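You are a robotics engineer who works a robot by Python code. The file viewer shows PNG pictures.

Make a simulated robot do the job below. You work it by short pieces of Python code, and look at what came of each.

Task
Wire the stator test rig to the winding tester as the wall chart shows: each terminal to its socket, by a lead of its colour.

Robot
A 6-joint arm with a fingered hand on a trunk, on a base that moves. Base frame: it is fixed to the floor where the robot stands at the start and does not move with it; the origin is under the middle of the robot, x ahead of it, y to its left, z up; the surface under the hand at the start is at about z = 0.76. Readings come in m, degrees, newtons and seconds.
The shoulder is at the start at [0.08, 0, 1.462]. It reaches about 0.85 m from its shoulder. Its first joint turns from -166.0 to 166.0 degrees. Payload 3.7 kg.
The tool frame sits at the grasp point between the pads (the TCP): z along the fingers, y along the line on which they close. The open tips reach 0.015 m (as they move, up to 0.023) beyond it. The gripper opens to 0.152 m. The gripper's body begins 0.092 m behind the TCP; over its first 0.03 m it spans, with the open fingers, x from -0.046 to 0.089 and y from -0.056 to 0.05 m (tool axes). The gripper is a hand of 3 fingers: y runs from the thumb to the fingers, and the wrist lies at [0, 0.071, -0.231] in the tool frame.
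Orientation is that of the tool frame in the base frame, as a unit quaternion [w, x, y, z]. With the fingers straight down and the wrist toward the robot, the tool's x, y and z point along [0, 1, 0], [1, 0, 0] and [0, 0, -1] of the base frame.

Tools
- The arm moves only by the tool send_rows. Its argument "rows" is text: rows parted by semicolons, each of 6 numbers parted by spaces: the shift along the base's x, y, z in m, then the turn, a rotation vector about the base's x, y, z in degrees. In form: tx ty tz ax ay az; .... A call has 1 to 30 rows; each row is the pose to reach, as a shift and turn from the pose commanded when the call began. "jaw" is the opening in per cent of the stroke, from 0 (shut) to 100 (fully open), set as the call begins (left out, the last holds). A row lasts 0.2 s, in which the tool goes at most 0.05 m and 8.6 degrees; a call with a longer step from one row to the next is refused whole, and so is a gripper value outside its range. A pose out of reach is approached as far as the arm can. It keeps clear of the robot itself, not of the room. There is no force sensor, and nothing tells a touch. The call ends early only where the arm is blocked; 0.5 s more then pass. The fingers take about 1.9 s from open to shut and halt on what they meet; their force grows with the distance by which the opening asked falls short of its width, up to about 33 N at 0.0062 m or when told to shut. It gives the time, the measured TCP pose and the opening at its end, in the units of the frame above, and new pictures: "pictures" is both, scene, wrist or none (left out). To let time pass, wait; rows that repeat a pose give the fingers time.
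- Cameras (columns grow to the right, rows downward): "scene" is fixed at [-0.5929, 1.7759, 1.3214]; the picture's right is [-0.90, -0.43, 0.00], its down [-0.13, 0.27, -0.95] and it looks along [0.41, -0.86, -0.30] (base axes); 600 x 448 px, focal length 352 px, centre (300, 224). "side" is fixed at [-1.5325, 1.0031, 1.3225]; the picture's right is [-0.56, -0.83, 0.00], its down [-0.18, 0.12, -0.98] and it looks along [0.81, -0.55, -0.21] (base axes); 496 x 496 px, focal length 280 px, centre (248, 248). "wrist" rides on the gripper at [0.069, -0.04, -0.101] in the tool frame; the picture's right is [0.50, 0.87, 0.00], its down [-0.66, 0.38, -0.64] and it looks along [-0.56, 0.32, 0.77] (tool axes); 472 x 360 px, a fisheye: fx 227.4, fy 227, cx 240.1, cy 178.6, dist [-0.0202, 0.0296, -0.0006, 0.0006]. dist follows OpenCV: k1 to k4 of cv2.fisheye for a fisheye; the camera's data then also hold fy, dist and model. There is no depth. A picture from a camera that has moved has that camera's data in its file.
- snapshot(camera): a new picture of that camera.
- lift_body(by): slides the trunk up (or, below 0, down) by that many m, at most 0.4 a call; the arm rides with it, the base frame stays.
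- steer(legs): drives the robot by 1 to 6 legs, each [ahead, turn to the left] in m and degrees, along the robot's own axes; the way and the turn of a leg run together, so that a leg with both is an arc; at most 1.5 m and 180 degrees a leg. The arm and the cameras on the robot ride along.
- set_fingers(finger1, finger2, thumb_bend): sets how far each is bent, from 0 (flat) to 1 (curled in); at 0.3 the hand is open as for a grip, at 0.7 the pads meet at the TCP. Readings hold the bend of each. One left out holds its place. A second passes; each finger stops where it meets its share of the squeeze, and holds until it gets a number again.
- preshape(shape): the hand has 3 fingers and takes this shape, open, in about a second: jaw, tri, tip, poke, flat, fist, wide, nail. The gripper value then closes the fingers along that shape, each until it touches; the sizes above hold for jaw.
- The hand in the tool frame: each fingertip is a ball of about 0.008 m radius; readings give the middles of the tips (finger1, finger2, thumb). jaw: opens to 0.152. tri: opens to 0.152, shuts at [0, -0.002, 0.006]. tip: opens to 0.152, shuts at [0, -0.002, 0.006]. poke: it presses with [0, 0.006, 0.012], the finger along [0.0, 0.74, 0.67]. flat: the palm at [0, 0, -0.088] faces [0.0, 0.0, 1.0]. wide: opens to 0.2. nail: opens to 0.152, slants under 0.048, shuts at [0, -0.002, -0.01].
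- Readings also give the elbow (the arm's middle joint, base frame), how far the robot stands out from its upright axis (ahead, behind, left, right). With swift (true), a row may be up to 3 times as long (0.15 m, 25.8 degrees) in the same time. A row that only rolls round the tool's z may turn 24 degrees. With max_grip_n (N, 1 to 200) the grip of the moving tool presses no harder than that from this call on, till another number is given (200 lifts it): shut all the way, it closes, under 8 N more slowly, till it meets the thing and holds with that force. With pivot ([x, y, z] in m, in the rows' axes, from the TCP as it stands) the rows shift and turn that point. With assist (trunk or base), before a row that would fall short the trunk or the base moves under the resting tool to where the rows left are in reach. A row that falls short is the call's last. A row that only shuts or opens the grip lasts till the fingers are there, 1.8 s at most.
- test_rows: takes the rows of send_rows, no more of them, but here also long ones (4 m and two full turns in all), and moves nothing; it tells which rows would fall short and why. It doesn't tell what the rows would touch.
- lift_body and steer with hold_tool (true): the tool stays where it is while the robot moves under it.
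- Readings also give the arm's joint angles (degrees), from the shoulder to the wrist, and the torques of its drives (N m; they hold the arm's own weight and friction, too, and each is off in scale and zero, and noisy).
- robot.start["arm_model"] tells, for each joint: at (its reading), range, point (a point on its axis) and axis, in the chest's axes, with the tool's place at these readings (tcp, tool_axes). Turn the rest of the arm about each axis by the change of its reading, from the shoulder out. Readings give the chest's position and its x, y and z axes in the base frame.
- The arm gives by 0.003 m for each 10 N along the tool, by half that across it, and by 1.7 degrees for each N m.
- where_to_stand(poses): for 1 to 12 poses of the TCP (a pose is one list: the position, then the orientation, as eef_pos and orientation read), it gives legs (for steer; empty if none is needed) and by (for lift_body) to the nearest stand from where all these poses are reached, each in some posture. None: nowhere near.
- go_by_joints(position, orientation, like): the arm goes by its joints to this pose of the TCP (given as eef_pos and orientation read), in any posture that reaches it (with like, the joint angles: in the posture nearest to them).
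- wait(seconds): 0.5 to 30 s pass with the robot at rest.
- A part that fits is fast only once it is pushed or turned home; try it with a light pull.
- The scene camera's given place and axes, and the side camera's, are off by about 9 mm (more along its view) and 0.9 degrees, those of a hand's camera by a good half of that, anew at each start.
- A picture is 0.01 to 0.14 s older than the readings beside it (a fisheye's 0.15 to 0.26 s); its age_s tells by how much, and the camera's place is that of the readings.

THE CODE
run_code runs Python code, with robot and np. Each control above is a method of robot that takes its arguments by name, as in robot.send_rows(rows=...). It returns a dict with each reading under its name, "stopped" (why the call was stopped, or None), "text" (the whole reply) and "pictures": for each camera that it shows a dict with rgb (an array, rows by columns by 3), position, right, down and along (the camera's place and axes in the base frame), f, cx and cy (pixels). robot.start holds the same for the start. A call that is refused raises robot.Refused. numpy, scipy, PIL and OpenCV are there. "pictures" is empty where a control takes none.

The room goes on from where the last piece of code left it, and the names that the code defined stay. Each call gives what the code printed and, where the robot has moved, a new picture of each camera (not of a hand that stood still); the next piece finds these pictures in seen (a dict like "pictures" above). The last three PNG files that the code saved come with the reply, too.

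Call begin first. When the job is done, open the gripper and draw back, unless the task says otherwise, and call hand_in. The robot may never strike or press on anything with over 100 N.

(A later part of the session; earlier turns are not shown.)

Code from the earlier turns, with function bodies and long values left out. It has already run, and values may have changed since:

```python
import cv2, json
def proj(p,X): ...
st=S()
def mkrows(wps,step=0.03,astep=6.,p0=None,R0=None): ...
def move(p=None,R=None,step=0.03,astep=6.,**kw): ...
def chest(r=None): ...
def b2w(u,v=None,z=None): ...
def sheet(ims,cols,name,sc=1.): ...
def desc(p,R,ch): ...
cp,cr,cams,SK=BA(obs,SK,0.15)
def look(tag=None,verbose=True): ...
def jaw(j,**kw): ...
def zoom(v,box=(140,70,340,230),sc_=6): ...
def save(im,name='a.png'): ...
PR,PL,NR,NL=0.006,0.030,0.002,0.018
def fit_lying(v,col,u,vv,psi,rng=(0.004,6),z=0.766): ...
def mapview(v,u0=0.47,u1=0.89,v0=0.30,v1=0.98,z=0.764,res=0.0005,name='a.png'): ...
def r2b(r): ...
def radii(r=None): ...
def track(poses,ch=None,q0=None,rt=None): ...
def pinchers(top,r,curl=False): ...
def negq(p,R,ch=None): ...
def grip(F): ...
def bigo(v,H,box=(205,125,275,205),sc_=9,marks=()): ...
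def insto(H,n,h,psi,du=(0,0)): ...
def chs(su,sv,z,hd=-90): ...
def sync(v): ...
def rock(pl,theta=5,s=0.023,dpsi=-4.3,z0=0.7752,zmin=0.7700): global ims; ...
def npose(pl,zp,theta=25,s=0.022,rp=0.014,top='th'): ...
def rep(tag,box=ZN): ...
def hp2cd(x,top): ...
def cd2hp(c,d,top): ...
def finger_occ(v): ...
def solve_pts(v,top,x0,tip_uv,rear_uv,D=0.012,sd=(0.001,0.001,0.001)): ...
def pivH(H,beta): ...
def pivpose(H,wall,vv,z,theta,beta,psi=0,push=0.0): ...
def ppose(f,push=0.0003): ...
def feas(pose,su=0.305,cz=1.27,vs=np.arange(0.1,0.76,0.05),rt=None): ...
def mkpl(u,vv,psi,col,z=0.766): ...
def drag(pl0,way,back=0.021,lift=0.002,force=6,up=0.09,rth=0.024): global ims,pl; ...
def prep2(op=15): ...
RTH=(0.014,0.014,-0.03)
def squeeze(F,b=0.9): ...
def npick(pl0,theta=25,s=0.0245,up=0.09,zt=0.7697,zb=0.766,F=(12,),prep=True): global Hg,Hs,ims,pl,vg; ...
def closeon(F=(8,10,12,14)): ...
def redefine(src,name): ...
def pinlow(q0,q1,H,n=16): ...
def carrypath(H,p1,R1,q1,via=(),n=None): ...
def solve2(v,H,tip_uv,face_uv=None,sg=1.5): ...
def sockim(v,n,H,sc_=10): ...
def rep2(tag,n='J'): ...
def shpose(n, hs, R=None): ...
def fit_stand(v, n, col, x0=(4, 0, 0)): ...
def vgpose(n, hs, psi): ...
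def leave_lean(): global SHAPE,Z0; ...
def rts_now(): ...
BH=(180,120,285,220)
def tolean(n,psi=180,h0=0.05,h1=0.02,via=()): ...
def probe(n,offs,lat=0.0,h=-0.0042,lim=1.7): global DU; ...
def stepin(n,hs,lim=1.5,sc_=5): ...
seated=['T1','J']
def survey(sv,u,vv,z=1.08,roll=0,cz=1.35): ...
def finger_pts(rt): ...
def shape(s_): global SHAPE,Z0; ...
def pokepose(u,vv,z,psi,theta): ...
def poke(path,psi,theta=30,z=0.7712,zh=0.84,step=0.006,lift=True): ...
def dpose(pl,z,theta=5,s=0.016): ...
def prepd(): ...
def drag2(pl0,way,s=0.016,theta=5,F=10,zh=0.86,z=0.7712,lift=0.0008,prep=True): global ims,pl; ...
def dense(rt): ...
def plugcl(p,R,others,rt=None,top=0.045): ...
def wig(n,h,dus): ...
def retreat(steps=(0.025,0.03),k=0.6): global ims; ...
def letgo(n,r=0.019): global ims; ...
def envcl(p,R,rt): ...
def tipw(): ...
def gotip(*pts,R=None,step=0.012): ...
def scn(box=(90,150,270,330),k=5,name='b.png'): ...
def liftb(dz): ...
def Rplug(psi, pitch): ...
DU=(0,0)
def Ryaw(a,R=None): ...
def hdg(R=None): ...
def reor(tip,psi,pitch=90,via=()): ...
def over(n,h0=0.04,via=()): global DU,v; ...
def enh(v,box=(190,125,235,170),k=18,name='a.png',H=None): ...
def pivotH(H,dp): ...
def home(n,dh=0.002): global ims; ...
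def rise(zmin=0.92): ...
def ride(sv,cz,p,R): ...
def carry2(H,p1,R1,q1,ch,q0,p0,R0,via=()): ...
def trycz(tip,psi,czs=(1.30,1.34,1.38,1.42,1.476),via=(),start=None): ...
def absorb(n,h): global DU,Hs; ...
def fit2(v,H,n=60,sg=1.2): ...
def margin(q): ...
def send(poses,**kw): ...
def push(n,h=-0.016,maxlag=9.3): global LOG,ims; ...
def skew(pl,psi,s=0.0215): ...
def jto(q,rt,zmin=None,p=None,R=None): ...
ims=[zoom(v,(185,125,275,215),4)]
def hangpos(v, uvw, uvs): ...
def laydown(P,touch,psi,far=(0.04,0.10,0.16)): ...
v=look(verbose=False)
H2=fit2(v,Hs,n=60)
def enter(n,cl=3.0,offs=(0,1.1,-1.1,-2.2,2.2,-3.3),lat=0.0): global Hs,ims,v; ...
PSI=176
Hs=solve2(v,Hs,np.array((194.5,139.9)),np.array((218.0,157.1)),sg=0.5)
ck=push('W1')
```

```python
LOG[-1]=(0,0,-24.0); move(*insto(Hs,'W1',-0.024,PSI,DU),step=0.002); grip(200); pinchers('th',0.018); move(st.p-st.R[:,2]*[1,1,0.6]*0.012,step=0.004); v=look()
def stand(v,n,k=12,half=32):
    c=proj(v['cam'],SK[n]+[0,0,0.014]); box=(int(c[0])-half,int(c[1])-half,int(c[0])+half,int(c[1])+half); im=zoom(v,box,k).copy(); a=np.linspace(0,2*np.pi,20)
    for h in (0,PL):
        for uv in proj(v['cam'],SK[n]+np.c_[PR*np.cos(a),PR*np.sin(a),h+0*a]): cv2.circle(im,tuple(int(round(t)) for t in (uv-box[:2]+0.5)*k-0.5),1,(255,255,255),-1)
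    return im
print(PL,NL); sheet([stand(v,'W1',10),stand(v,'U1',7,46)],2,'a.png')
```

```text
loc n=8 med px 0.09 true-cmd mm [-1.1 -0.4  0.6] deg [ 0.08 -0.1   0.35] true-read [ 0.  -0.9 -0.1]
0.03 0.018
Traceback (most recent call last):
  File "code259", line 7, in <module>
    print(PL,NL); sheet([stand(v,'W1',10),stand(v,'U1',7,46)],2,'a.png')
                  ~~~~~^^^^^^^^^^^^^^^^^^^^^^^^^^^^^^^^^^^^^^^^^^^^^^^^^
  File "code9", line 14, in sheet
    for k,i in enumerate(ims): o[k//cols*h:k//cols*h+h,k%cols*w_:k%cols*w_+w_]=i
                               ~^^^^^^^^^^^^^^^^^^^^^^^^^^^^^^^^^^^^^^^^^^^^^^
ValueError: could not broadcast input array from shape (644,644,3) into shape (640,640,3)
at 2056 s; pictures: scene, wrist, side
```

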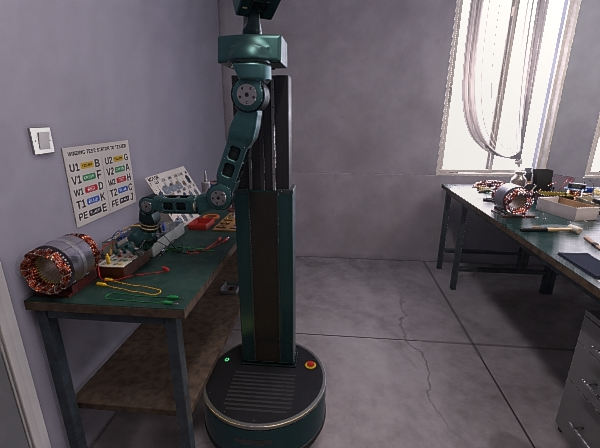

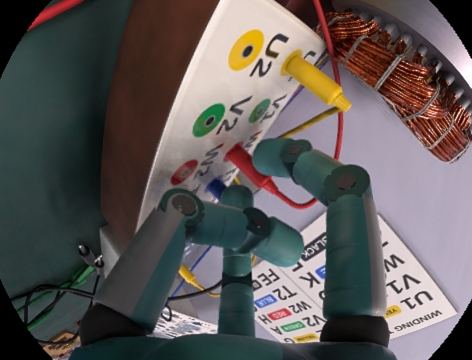

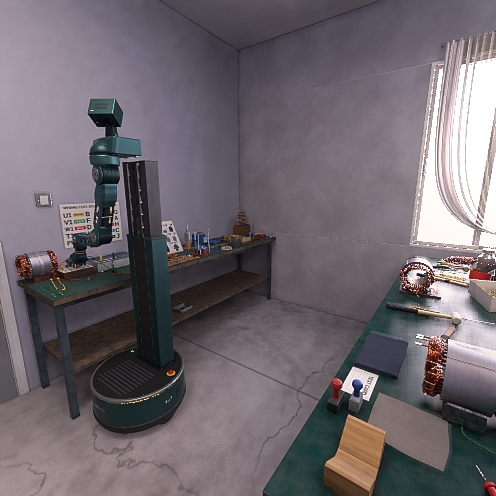

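```python
sheet([stand(v,'W1',10,33),stand(v,'U1',7.5,44)],2,'a.png')
```

```text
at 2056 s; pictures: a.png
```

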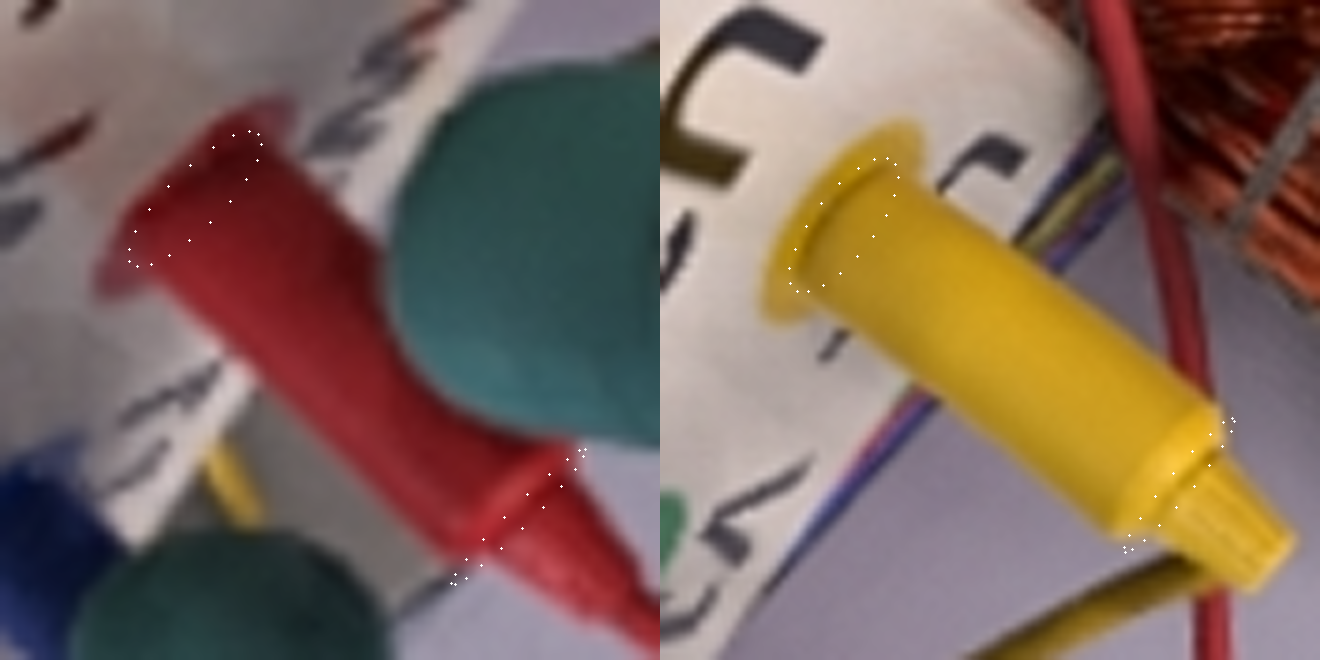

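```python
seated.append('W1'); retreat((0.02,0.03)); move(st.p+b2w(-0.03,-0.015,0.03),step=0.01); rise(0.93); shape('jaw'); jaw(100); vo=survey(0.70,0.71,0.72,1.10,0,1.38); mapview(vo,u0=0.52,u1=0.94,v0=0.55,v1=0.97,res=0.0005,name='b.png'); print(seated)
```

```text
base {'u': 0.316, 'v': 0.623, 'hd': 90.4, 'su': 0.315, 'sv': 0.694, 'z': 1.38}
loc n=23 med px 0.03 true-cmd mm [-0.9  5.1  0.3] deg [-0.22  0.03  0.2 ] true-read [-0.4 -0.6  0.2]
['T1', 'J', 'PE', 'B', 'U1', 'K', 'W1']
at 2077 s; pictures: scene, wrist, side, a.png, b.png
```

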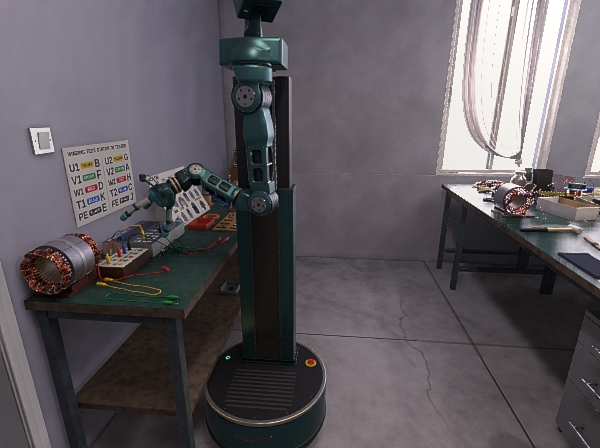

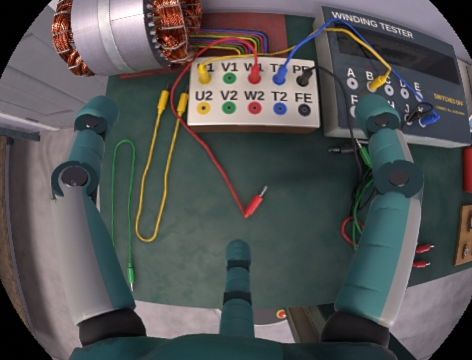

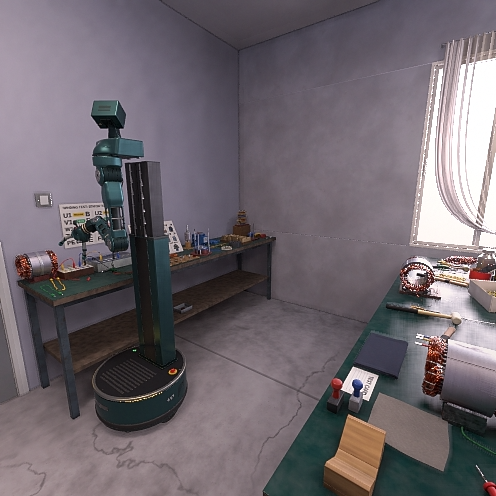

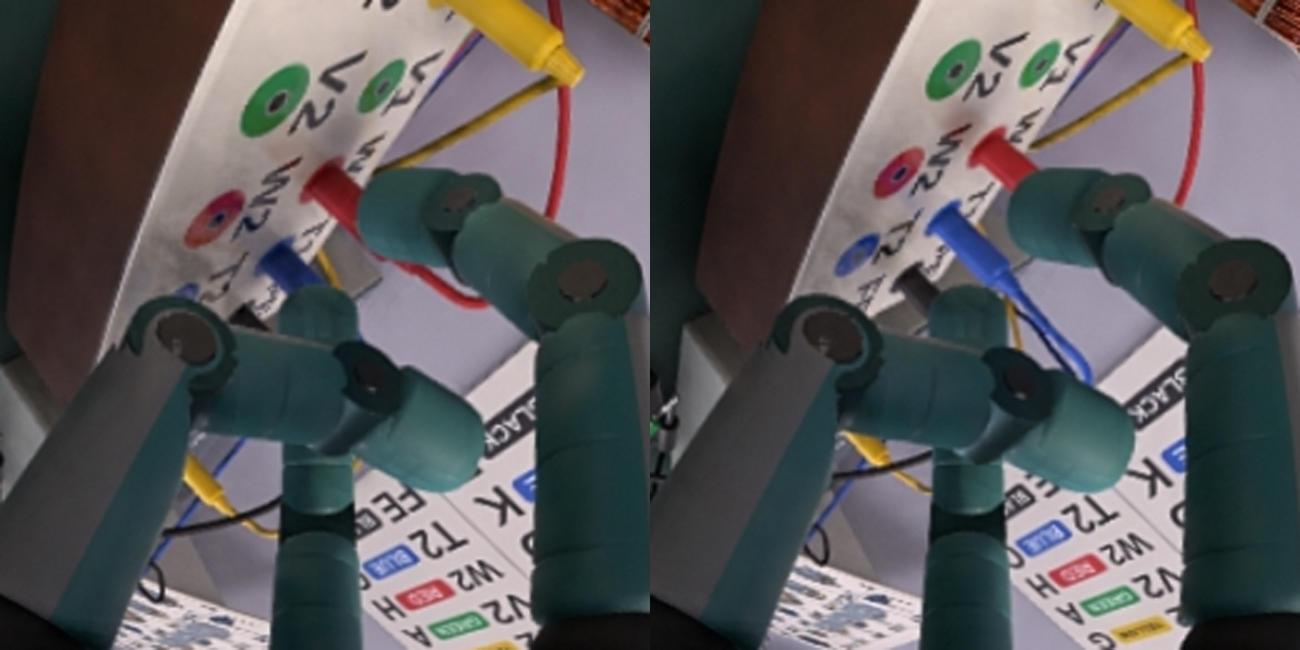

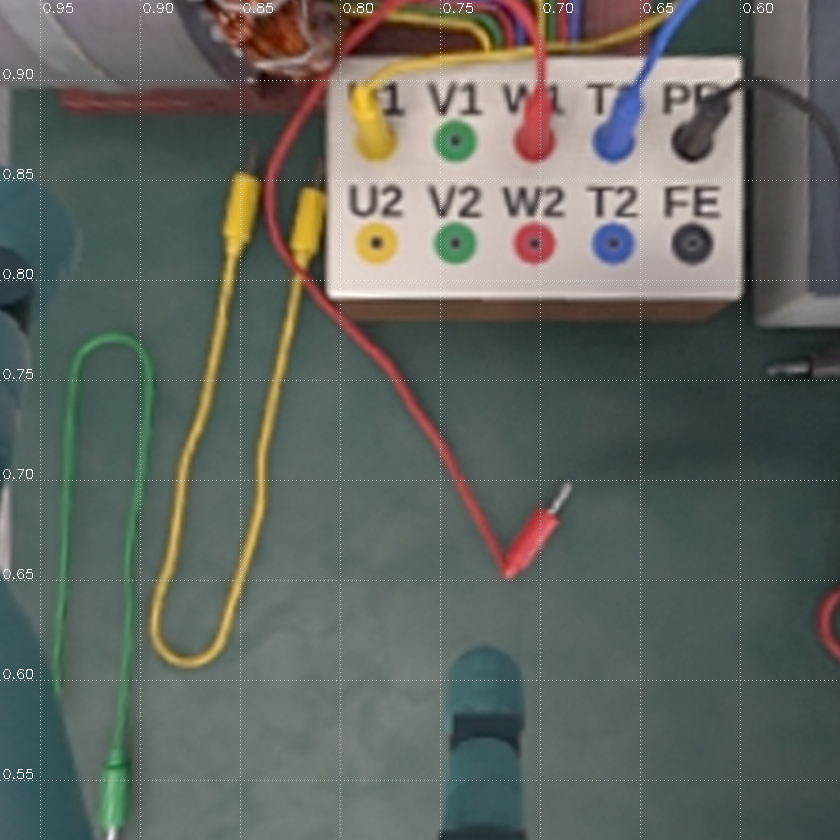

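```python
pl=fit_lying(vo,'red',0.682,0.695,-35,rng=(0.005,8)); print(pl['b'],pl['psi'],pl['score'])
prepd(); ride(0.65,1.34,*dpose(pl,0.86,5,0.012))
drag2(pl,[(0.675,0.675,-55),(0.665,0.640,-76),(0.667,0.643,-73)],s=0.012,prep=False); v=look(verbose=False); mapview(v,u0=0.57,u1=0.79,v0=0.57,v1=0.80,res=0.0004)
```

```text
[0.68411624 0.69531728 0.766     ] -36.06027728819897 38.05094909667969
base {'u': 0.314, 'v': 0.566, 'hd': 90.1, 'su': 0.315, 'sv': 0.651, 'z': 1.342}
{'margin': np.float64(20.1), 'jump': np.float64(6.2), 'q': array([ 75.,   6.,   0.,  90., -45., -93., -96.]), 'cl': {'arm': (0.185, 'rig'), 'fing': (0.003, 'table'), 'body': (0.092, 'table')}}
plug [0.6834 0.6954 0.766 ] -33.4 26 10
[(12.3, 7.9), (12.6, 8.7)]
[(9.7, 6.5), (13.9, 7.4)]
at 2113 s; pictures: scene, wrist, side, b.png, a.png
```

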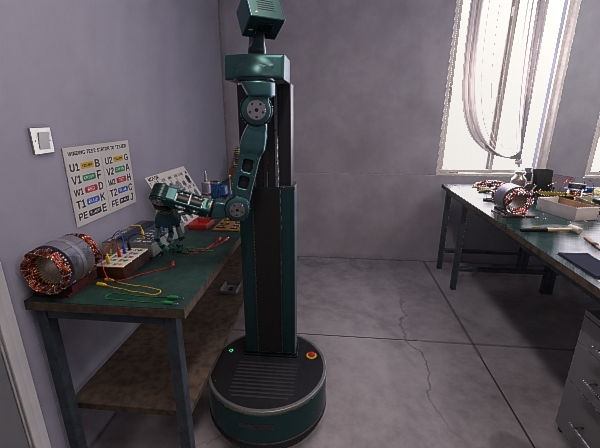

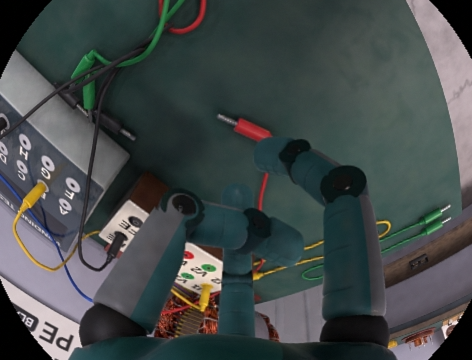

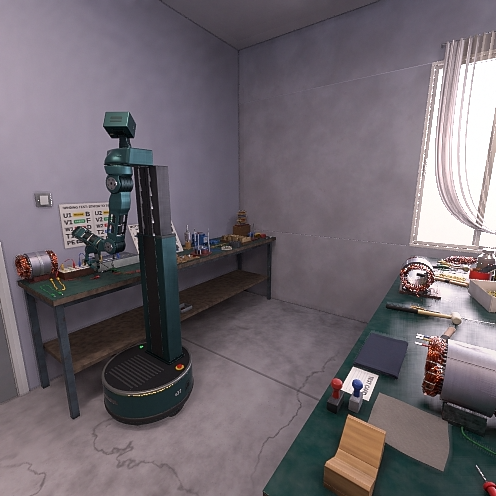

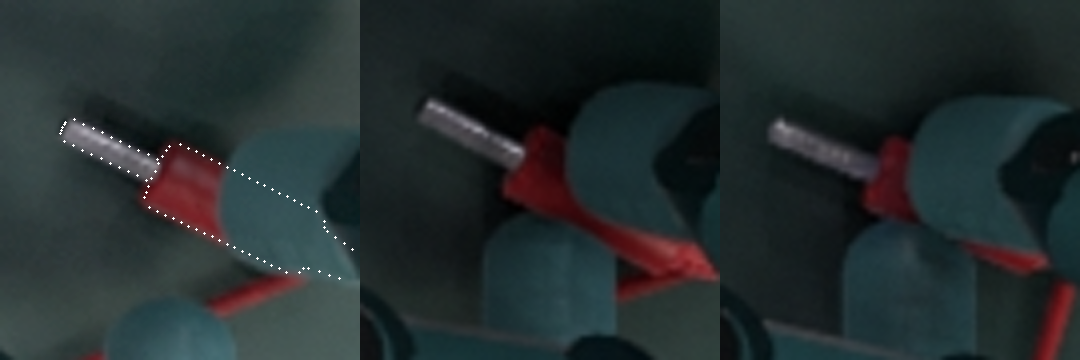

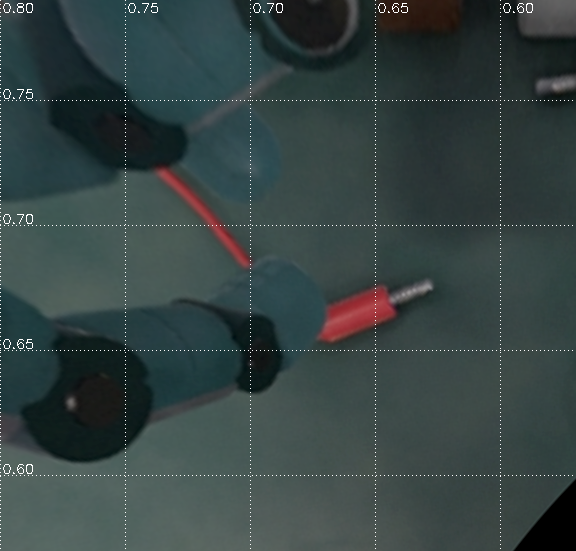

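```python
pl=fit_lying(v,'red',0.669,0.644,-70,rng=(0.005,8)); print(pl['b'],pl['psi'],pl['score'])
move(st.p+[0,0,0.02],step=0.012); prep2(); npick(pl,28,s=0.0225,up=0.07); print(Hs['x'])
```

```text
[0.66906753 0.64335158 0.766     ] -67.87994467532309 44.961265563964844
{'margin': np.float64(14.8), 'jump': np.float64(3.9), 'q': array([ 61.,   6.,   0.,  76., -67., -94., -80.]), 'cl': {'arm': (0.124, 'table'), 'fing': (0.001, 'table'), 'body': (0.066, 'table')}}
plug [0.6687 0.643  0.766 ] -65.5 34 nf 6
offset [ 0.  -0.1 -0.2] plug [0.6692 0.6434 0.766 ] -66.2 41
lag 1.2 torque -0.3
 close 8 [(15.7, -9.8), (17.5, -9.4)]
 close 10 [(13.1, -7.5), (15.6, -7.9)]
on table [-3.9  1.8 22.2 62.1  0.3] 38
[(10.5, -1.1), (13.6, 0.7), (-30.3, -40.7)]
held [-13.6   0.   29.2  56.9  -3.9] 28 [(10.5, -1.1), (13.6, 0.7)]
[-1.36208697e+01  1.62893585e-02  2.92322044e+01  5.69163772e+01
 -3.87527711e+00]
at 2143 s; pictures: scene, wrist, side, b.png, a.png
```

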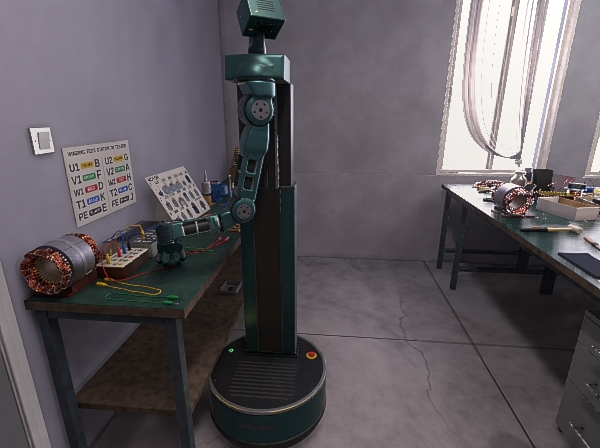

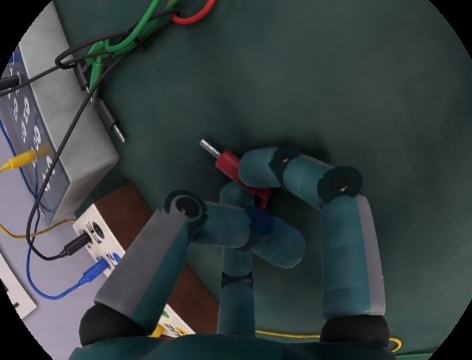

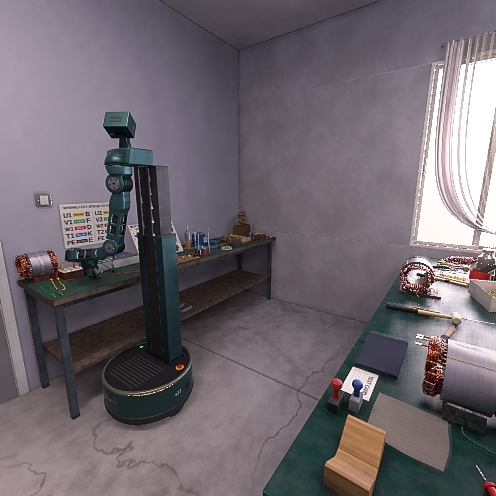

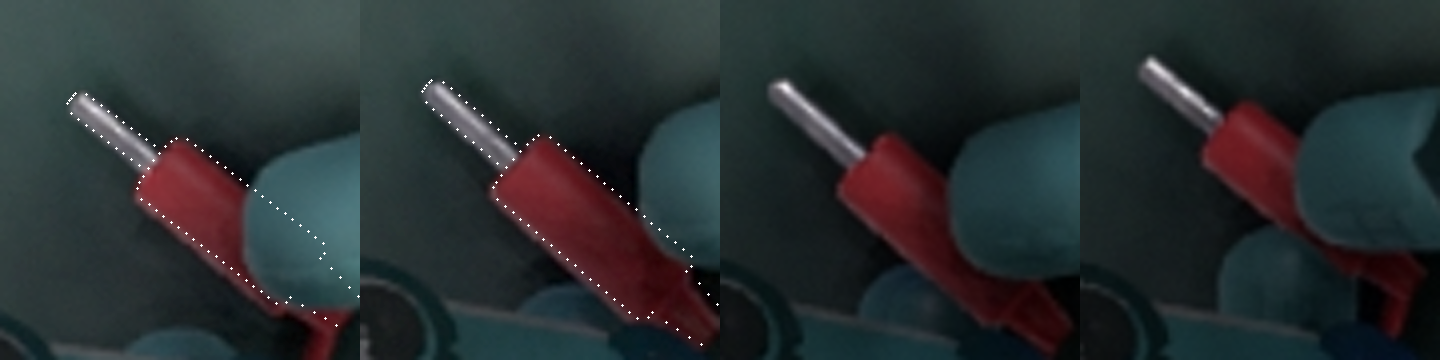

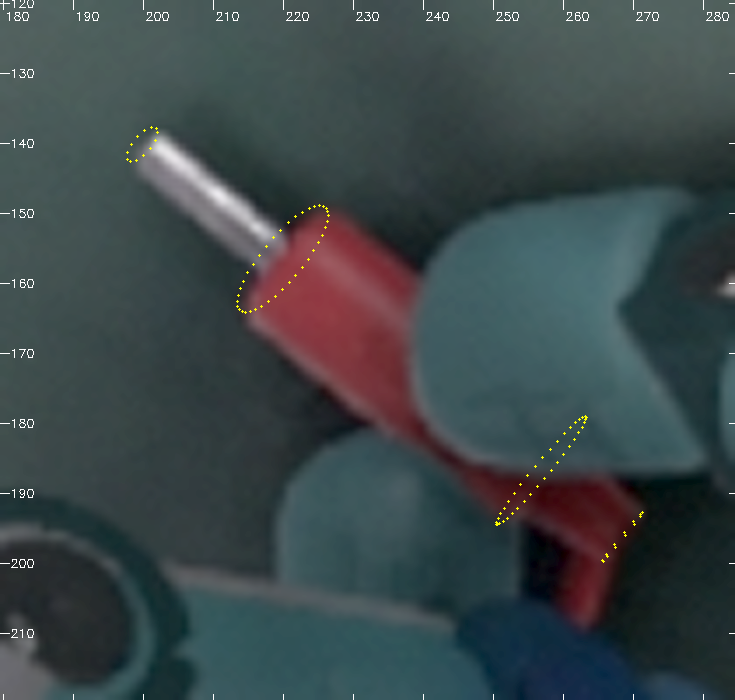

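```python
for psi in range(135,170,5): print(psi,plugcl(*insto(Hs,'D',-0.02,psi),['B','J','K']),desc(*insto(Hs,'D',-0.02,psi),chs(0.315,0.65,1.39,90)),desc(*insto(Hs,'D',-0.02,psi),chs(0.315,0.55,1.39,90)))
move(st.p+[0,0,0.04],step=0.008); liftb(1.478-chest()[0][2]); R1_=Rplug(-52,hdg()[1])
gotip((0.74,0.70,1.06),(0.85,0.65,1.17),R=R1_,step=0.011); scn((90,140,220,300),5,'a.png'); gotip((0.945,0.58,1.22),step=0.009); scn((90,140,220,300),5,'b.png')
```

```text
135 {'B': np.float64(11.1), 'J': np.float64(3.9), 'K': np.float64(2.6)} -4,-67,27 e63 -8,-70,42 e67
140 {'B': np.float64(9.9), 'J': np.float64(7.5), 'K': np.float64(-1.0)} -2,-67,19 e64 -6,-70,34 e69
145 {'B': np.float64(9.8), 'J': np.float64(4.5), 'K': np.float64(-3.7)} 0,-67,12 e65 -4,-69,27 e71
150 {'B': np.float64(10.8), 'J': np.float64(1.1), 'K': np.float64(-4.7)} 2,-67,4 e66 -2,-70,20 e72
155 {'B': np.float64(12.8), 'J': np.float64(-2.5), 'K': np.float64(-3.6)} 4,-68,-2 e65 0,-70,12 e73
160 {'B': np.float64(15.4), 'J': np.float64(-6.2), 'K': np.float64(-0.9)} 6,-68,-10 e64 2,-70,4 e73
165 {'B': np.float64(18.6), 'J': np.float64(-10.0), 'K': np.float64(2.6)} 8,-69,-17 e63 4,-70,-2 e73
chest 1.478 [0.682 0.622 0.94 ] [(10.5, -1.1), (13.6, 0.7)]
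[0.85 0.65 1.17] [  68.   37.    0.   88.  -67.  -95. -133.] [(10.5, -1.1), (13.6, 0.7)]
[0.945 0.58  1.22 ] [  78.   53.    0.   67.  -61.  -85. -132.] [(10.5, -1.1), (13.6, 0.7)]
at 2157 s; pictures: scene, wrist, side, a.png, b.png
```

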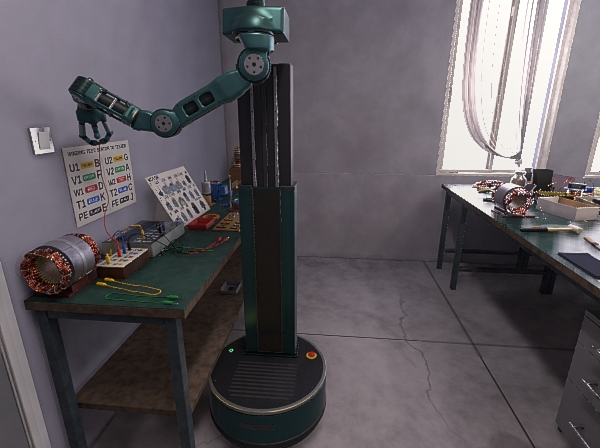

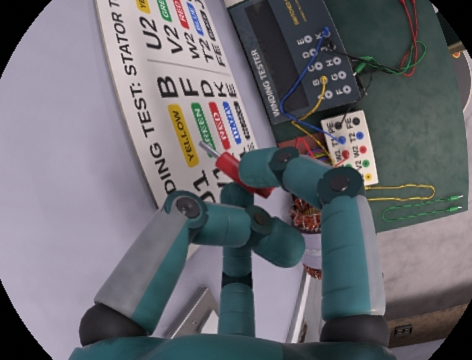

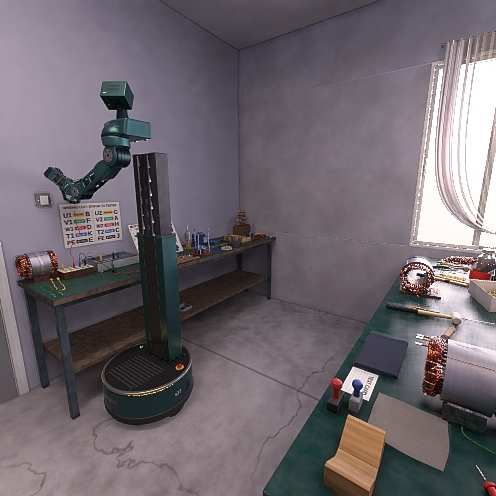

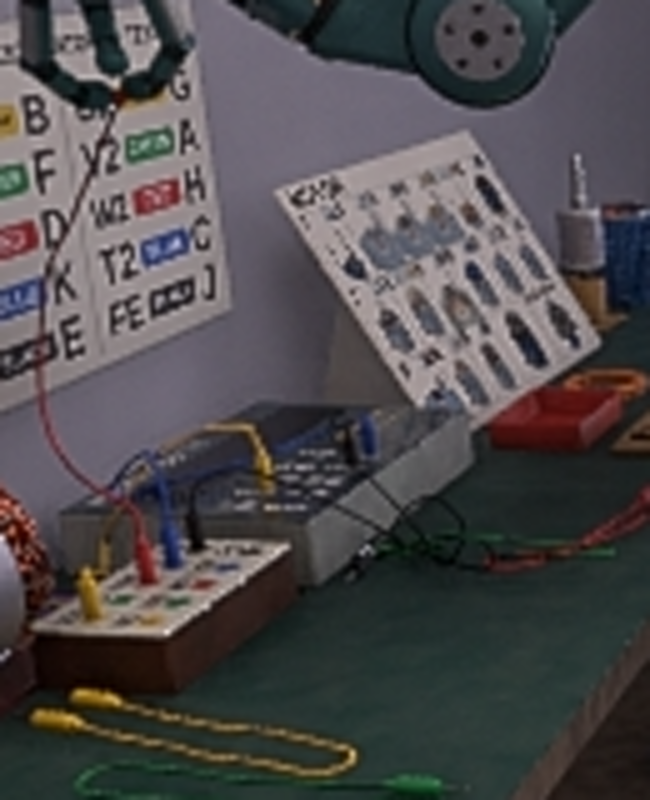

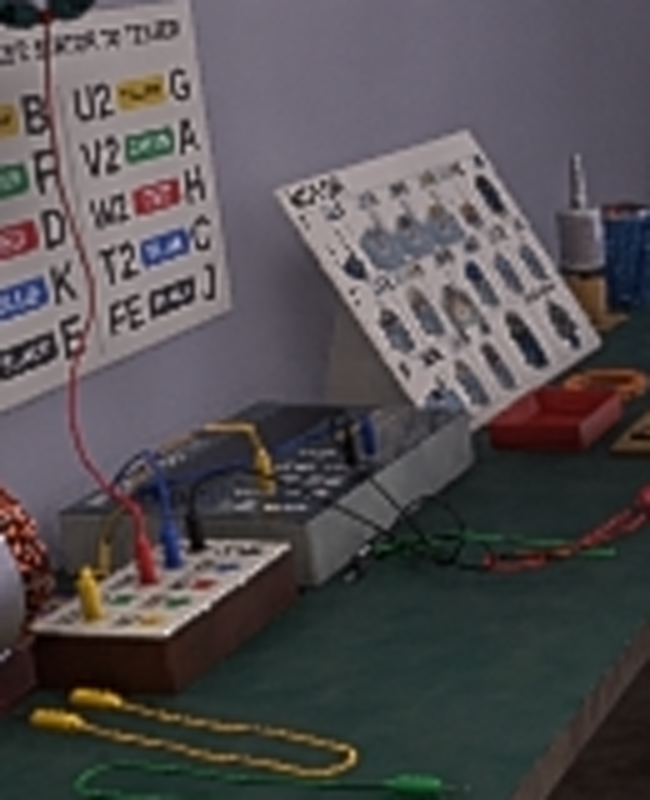

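```python
gotip((0.95,0.53,1.11),(0.93,0.49,1.05),step=0.011); liftb(-0.08); trycz((0.865,0.465,0.92),140,czs=(1.398,))
reor((0.865,0.465,0.92),140); v=look(); H2=fit2(v,Hs,n=60); save(bigo(v,H2,BH,6),'b.png'); mapview(v,u0=0.78,u1=0.94,v0=0.38,v1=0.58,z=0.82,res=0.0003)
```

```text
[0.93 0.49 1.05] [  88.   40.    0.   55.  -63.  -65. -114.] [(10.5, -1.1), (13.6, 0.7)]
chest 1.399 [0.931 0.49  0.972] [(10.5, -1.1), (13.6, 0.7)]
1.398 {'margin': np.float64(24.4), 'jump': np.float64(6.4), 'q': array([104.,  22.,   0.,  86.,  -2., -91.,  20.]), 'cl': {'arm': (0.127, 'wall'), 'fing': (0.06, 'wall'), 'body': (0.072, 'wall')}}
[0.865 0.465 0.92 ] [104.  22.   0.  86.  -2. -90.  20.] [(10.5, -1.1), (13.6, 0.7)]
loc n=9 med px 0.07 true-cmd mm [-0.7  0.8 -1.4] deg [ 0.02  0.04 -0.14] true-read [-0.6 -0.5 -1.7]
held [-12.1  -0.   27.6  58.1  -4.1] 9 [(10.5, -1.1), (13.6, 0.7)]
at 2171 s; pictures: scene, wrist, side, b.png, a.png
```

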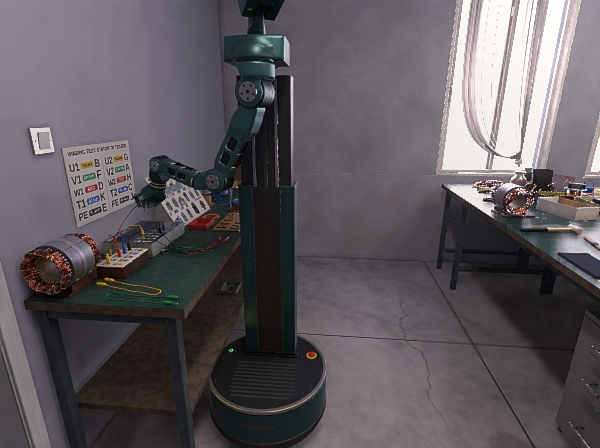

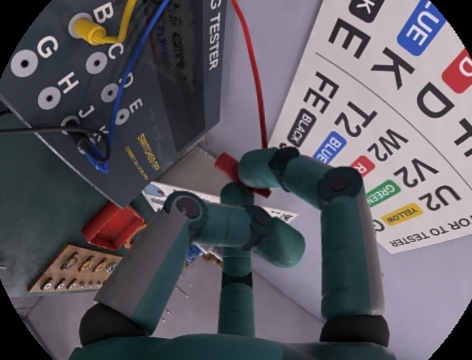

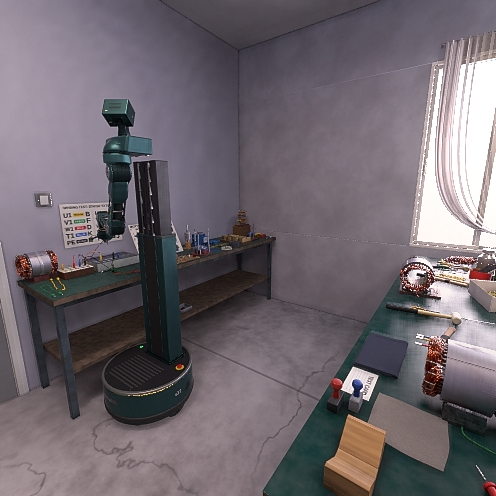

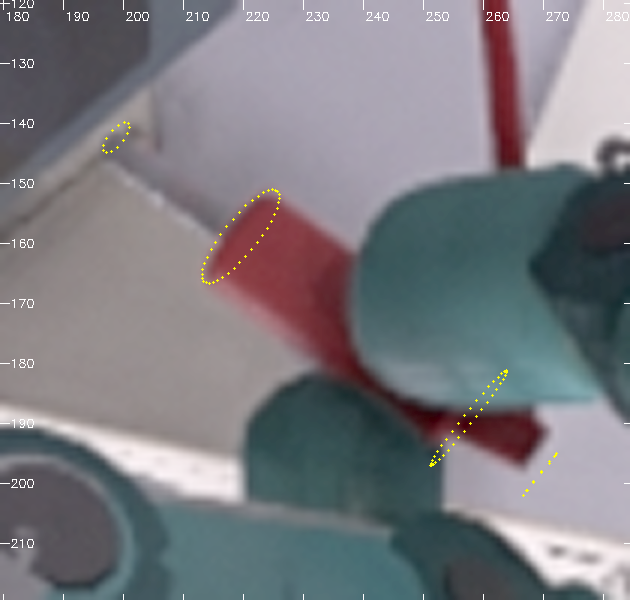

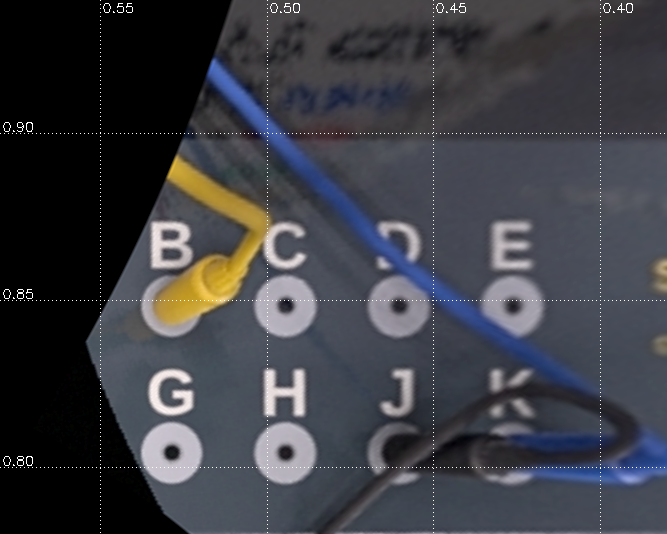

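```python
Hs=solve2(v,H2,np.array((198.3,143.0)),np.array((219.8,159.4)),sg=0.6); PSI=136
for h in (0.004,0.008,0.012):
    print(h,[(a,min(plugcl(*insto(Hs,'D',h,PSI,np.array([-0.72,0.69])*a/1000),['B','J','K']).values())) for a in (30,20,10,0,-10,-15)])
print([(h,plugcl(*insto(Hs,'D',h,PSI),['B','J','K'])) for h in (-0.01,-0.02)])
```

```text
held [-12.1   0.   27.   59.4  -4. ]
0.004 [(30, np.float64(2.2)), (20, np.float64(-0.6)), (10, np.float64(3.5)), (0, np.float64(11.2)), (-10, np.float64(10.6)), (-15, np.float64(9.9))]
0.008 [(30, np.float64(5.0)), (20, np.float64(2.7)), (10, np.float64(6.2)), (0, np.float64(13.2)), (-10, np.float64(10.6)), (-15, np.float64(9.9))]
0.012 [(30, np.float64(8.2)), (20, np.float64(6.3)), (10, np.float64(9.2)), (0, np.float64(14.1)), (-10, np.float64(10.6)), (-15, np.float64(9.9))]
[(-0.01, {'B': np.float64(16.3), 'J': np.float64(6.8), 'K': np.float64(4.7)}), (-0.02, {'B': np.float64(8.3), 'J': np.float64(5.9), 'K': np.float64(-0.1)})]
at 2171 s; pictures: none, as the robot has not moved
```

```python
def sweepin(n,a0,a1,h=0.009,h0=0.05):
    global v,DU
    DU=np.zeros(2); a0=np.array(a0); a1=np.array(a1); p,R=insto(Hs,n,h0,PSI,a0); q=negq(p,R); assert q is not None and margin(q)>2
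    ps=carrypath(Hs,p,R,q)+mkrows([insto(Hs,n,0.025,PSI,a0)],0.01,p0=p,R0=R); tr=track(ps+[insto(Hs,n,-0.006,PSI)],rt=RTH); assert tr and tr['margin']>2 and tr['jump']<20 and min(x[0] for x in tr['cl'].values())>0.002,tr
    send(ps); v=look()
    if v['nf']>=5: sync(v)
    send(mkrows([insto(Hs,n,h,PSI,a0),insto(Hs,n,h,PSI,a0*0.4),insto(Hs,n,0.004,PSI,a0*0),insto(Hs,n,0.004,PSI,a1),insto(Hs,n,0.005,PSI)],0.004)); v=look(); print(radii())
    if v['nf']>=5: sync(v)
    save(sockim(v,n,Hs,11),'a.png'); save(zoom(v,(120,60,340,260),4),'b.png')
sweepin('D',(-0.015,0.019),(0.011,-0.008))
```

```text
loc n=12 med px 0.08 true-cmd mm [-0.   0.5 -1.3] deg [-0.14 -0.23 -0.12] true-read [-1.1 -1.9  0.5]
loc n=12 med px 0.08 true-cmd mm [-1.3 -0.5 -0.2] deg [-0.14 -0.24 -0.1 ] true-read [ 0.2 -1.5 -0.2]
[(10.5, -1.1), (13.6, 0.7), (-30.3, -40.7)]
at 2179 s; pictures: scene, wrist, side, a.png, b.png
```

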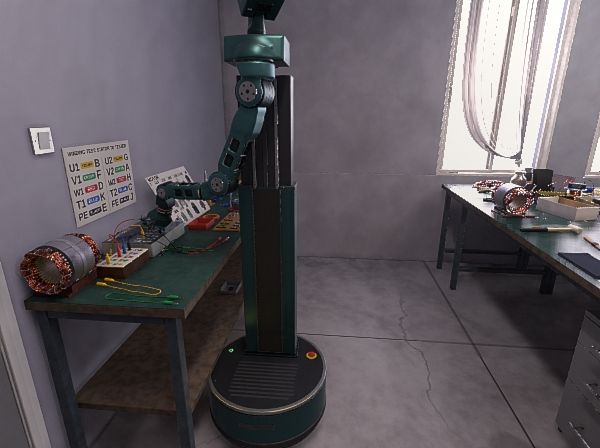

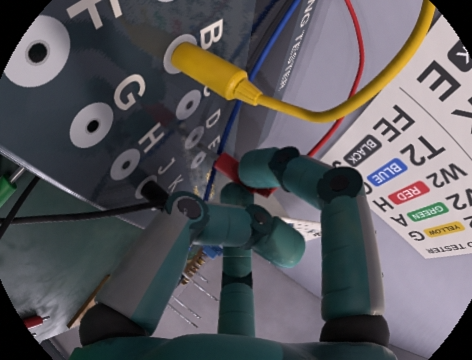

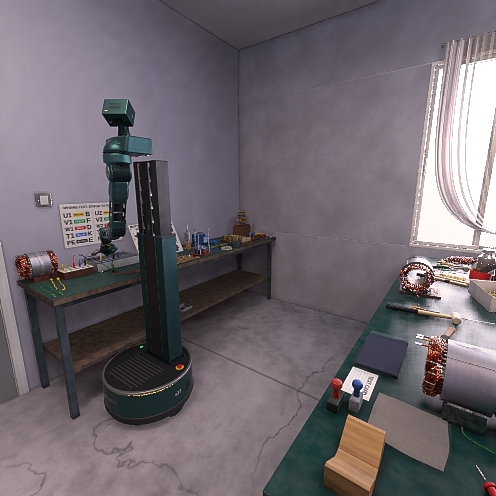

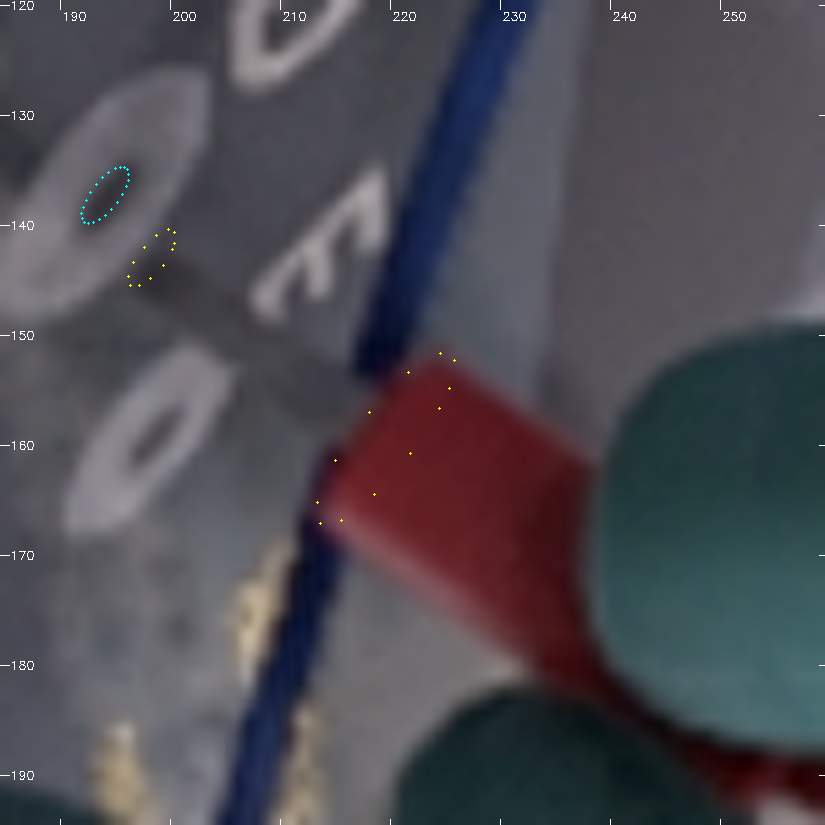

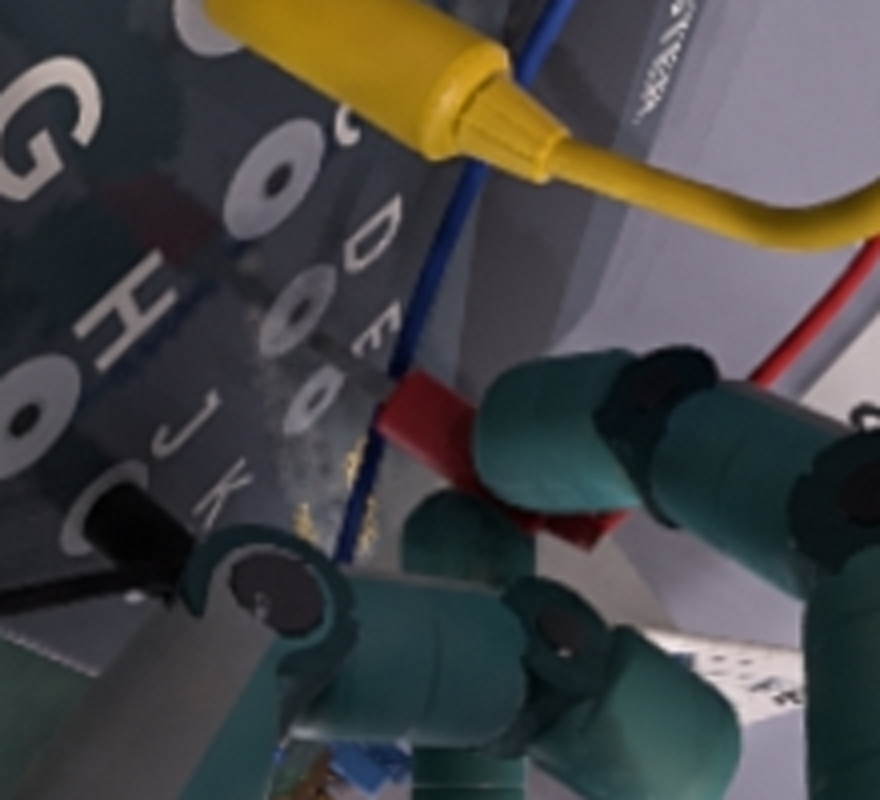

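```python
enh(v,box=(190,132,230,172),H=Hs)
```

```text
at 2179 s; pictures: a.png
```

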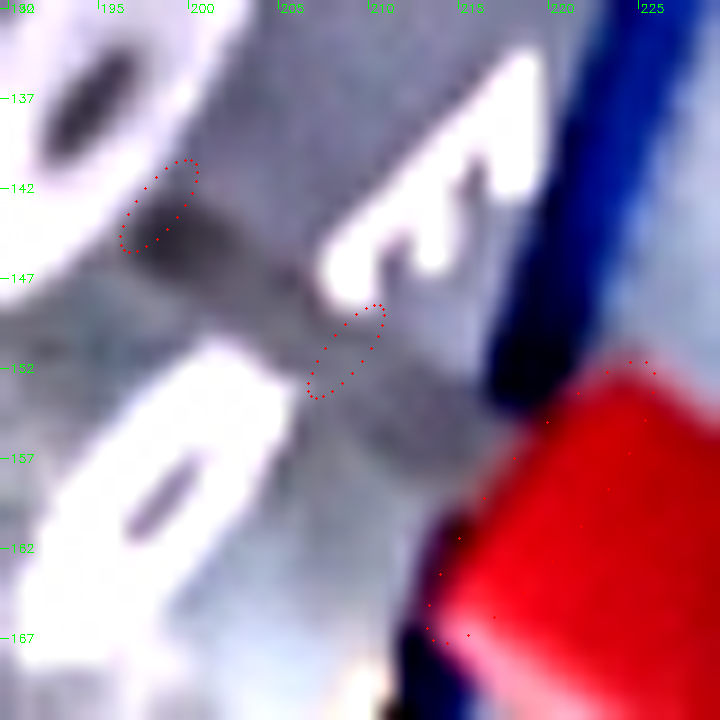

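```python
Hs=solve2(v,Hs,np.array((197.4,143.9)),np.array((219.3,159.6)),sg=0.5); ok=enter('D',cl=3)
```

```text
held [-12.2  -0.   26.4  61.2  -4.1]
off 0 [-0.4  0.4  0.6] 9 9.76
DU [0. 0.]
-0.008 [0.2 0.5 2.6] 8 [8.38, -0.31, 3.29] [(10.1, -0.5), (13.6, 0.7), (-30.3, -40.7)]
-0.012 [-0.4  0.5  1.5] 7 [10.43, -1.02, 3.86] [(10.9, -0.1), (12.5, 0.1), (-30.3, -40.7)]
[-10.9   0.1  28.8  49.1  -3.6] {'tester': 5}
at 2187 s; pictures: scene, wrist, side, a.png
```

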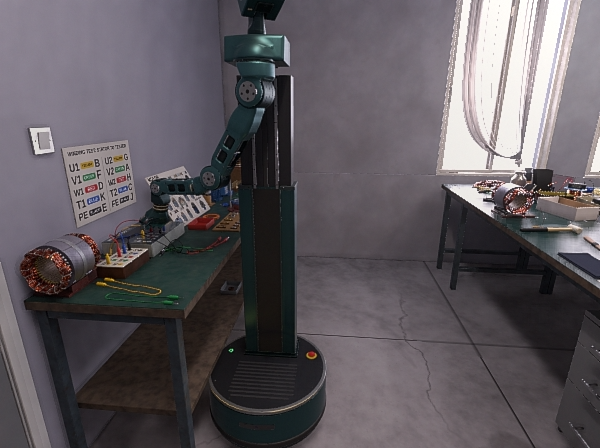

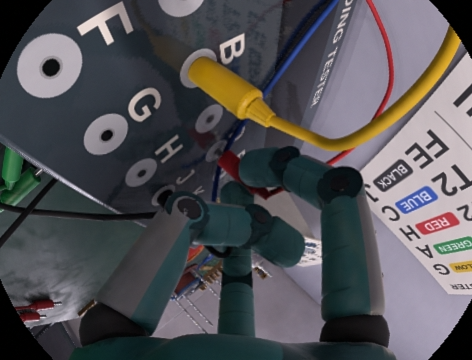

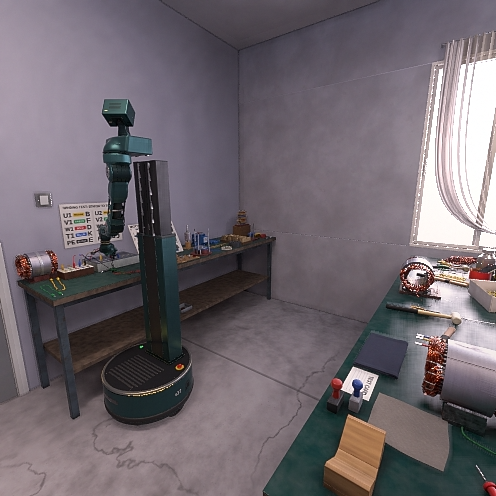

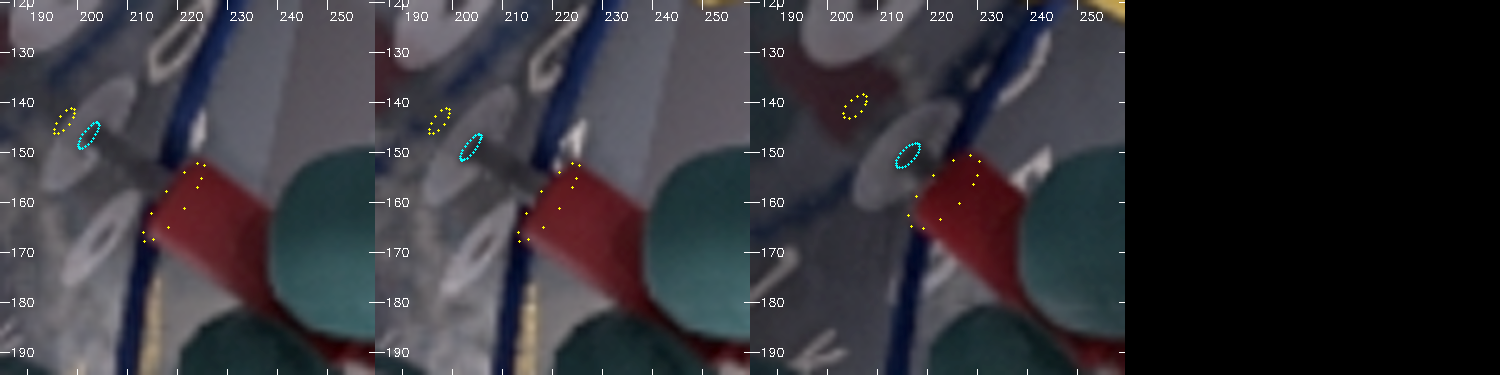

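```python
move(*insto(Hs,'D',0.004,PSI),step=0.003); v=look(); print(radii()); ims=[sockim(v,'D',Hs,6)]
for du in ((0.01,-0.01),(0.02,-0.018),(0.028,-0.022),(0.035,-0.025)): print(du,plugcl(*insto(Hs,'D',0.004,PSI,du),['B','J','K']))
du=(0.030,-0.022); assert min(plugcl(*insto(Hs,'D',0.004,PSI,du),['B','J','K']).values())>1
send(mkrows([insto(Hs,'D',0.004,PSI,du)],0.004)); v=look(verbose=False); ims.append(sockim(v,'D',Hs,6))
send(mkrows([insto(Hs,'D',0.004,PSI)],0.004)); v=look(); sync(v); ims.append(sockim(v,'D',Hs,6)); sheet(ims,3,'b.png'); enh(v,box=(190,128,235,173),H=Hs)
```

```text
loc n=10 med px 0.05 true-cmd mm [ 0.2 -0.4  0.2] deg [-0.12 -0.05 -0.19] true-read [-0.9 -1.  -0.2]
[(10.9, -0.1), (12.5, 0.1), (-30.3, -40.7)]
(0.01, -0.01) {'B': np.float64(37.5), 'J': np.float64(11.3), 'K': np.float64(18.3)}
(0.02, -0.018) {'B': np.float64(38.3), 'J': np.float64(11.6), 'K': np.float64(25.3)}
(0.028, -0.022) {'B': np.float64(33.3), 'J': np.float64(14.3), 'K': np.float64(31.8)}
(0.035, -0.025) {'B': np.float64(29.5), 'J': np.float64(17.4), 'K': np.float64(37.5)}
loc n=11 med px 0.09 true-cmd mm [0.4 0.3 0.3] deg [-0.08  0.05 -0.21] true-read [ 0.3  0.6 -1.2]
at 2195 s; pictures: scene, wrist, side, b.png, a.png
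```

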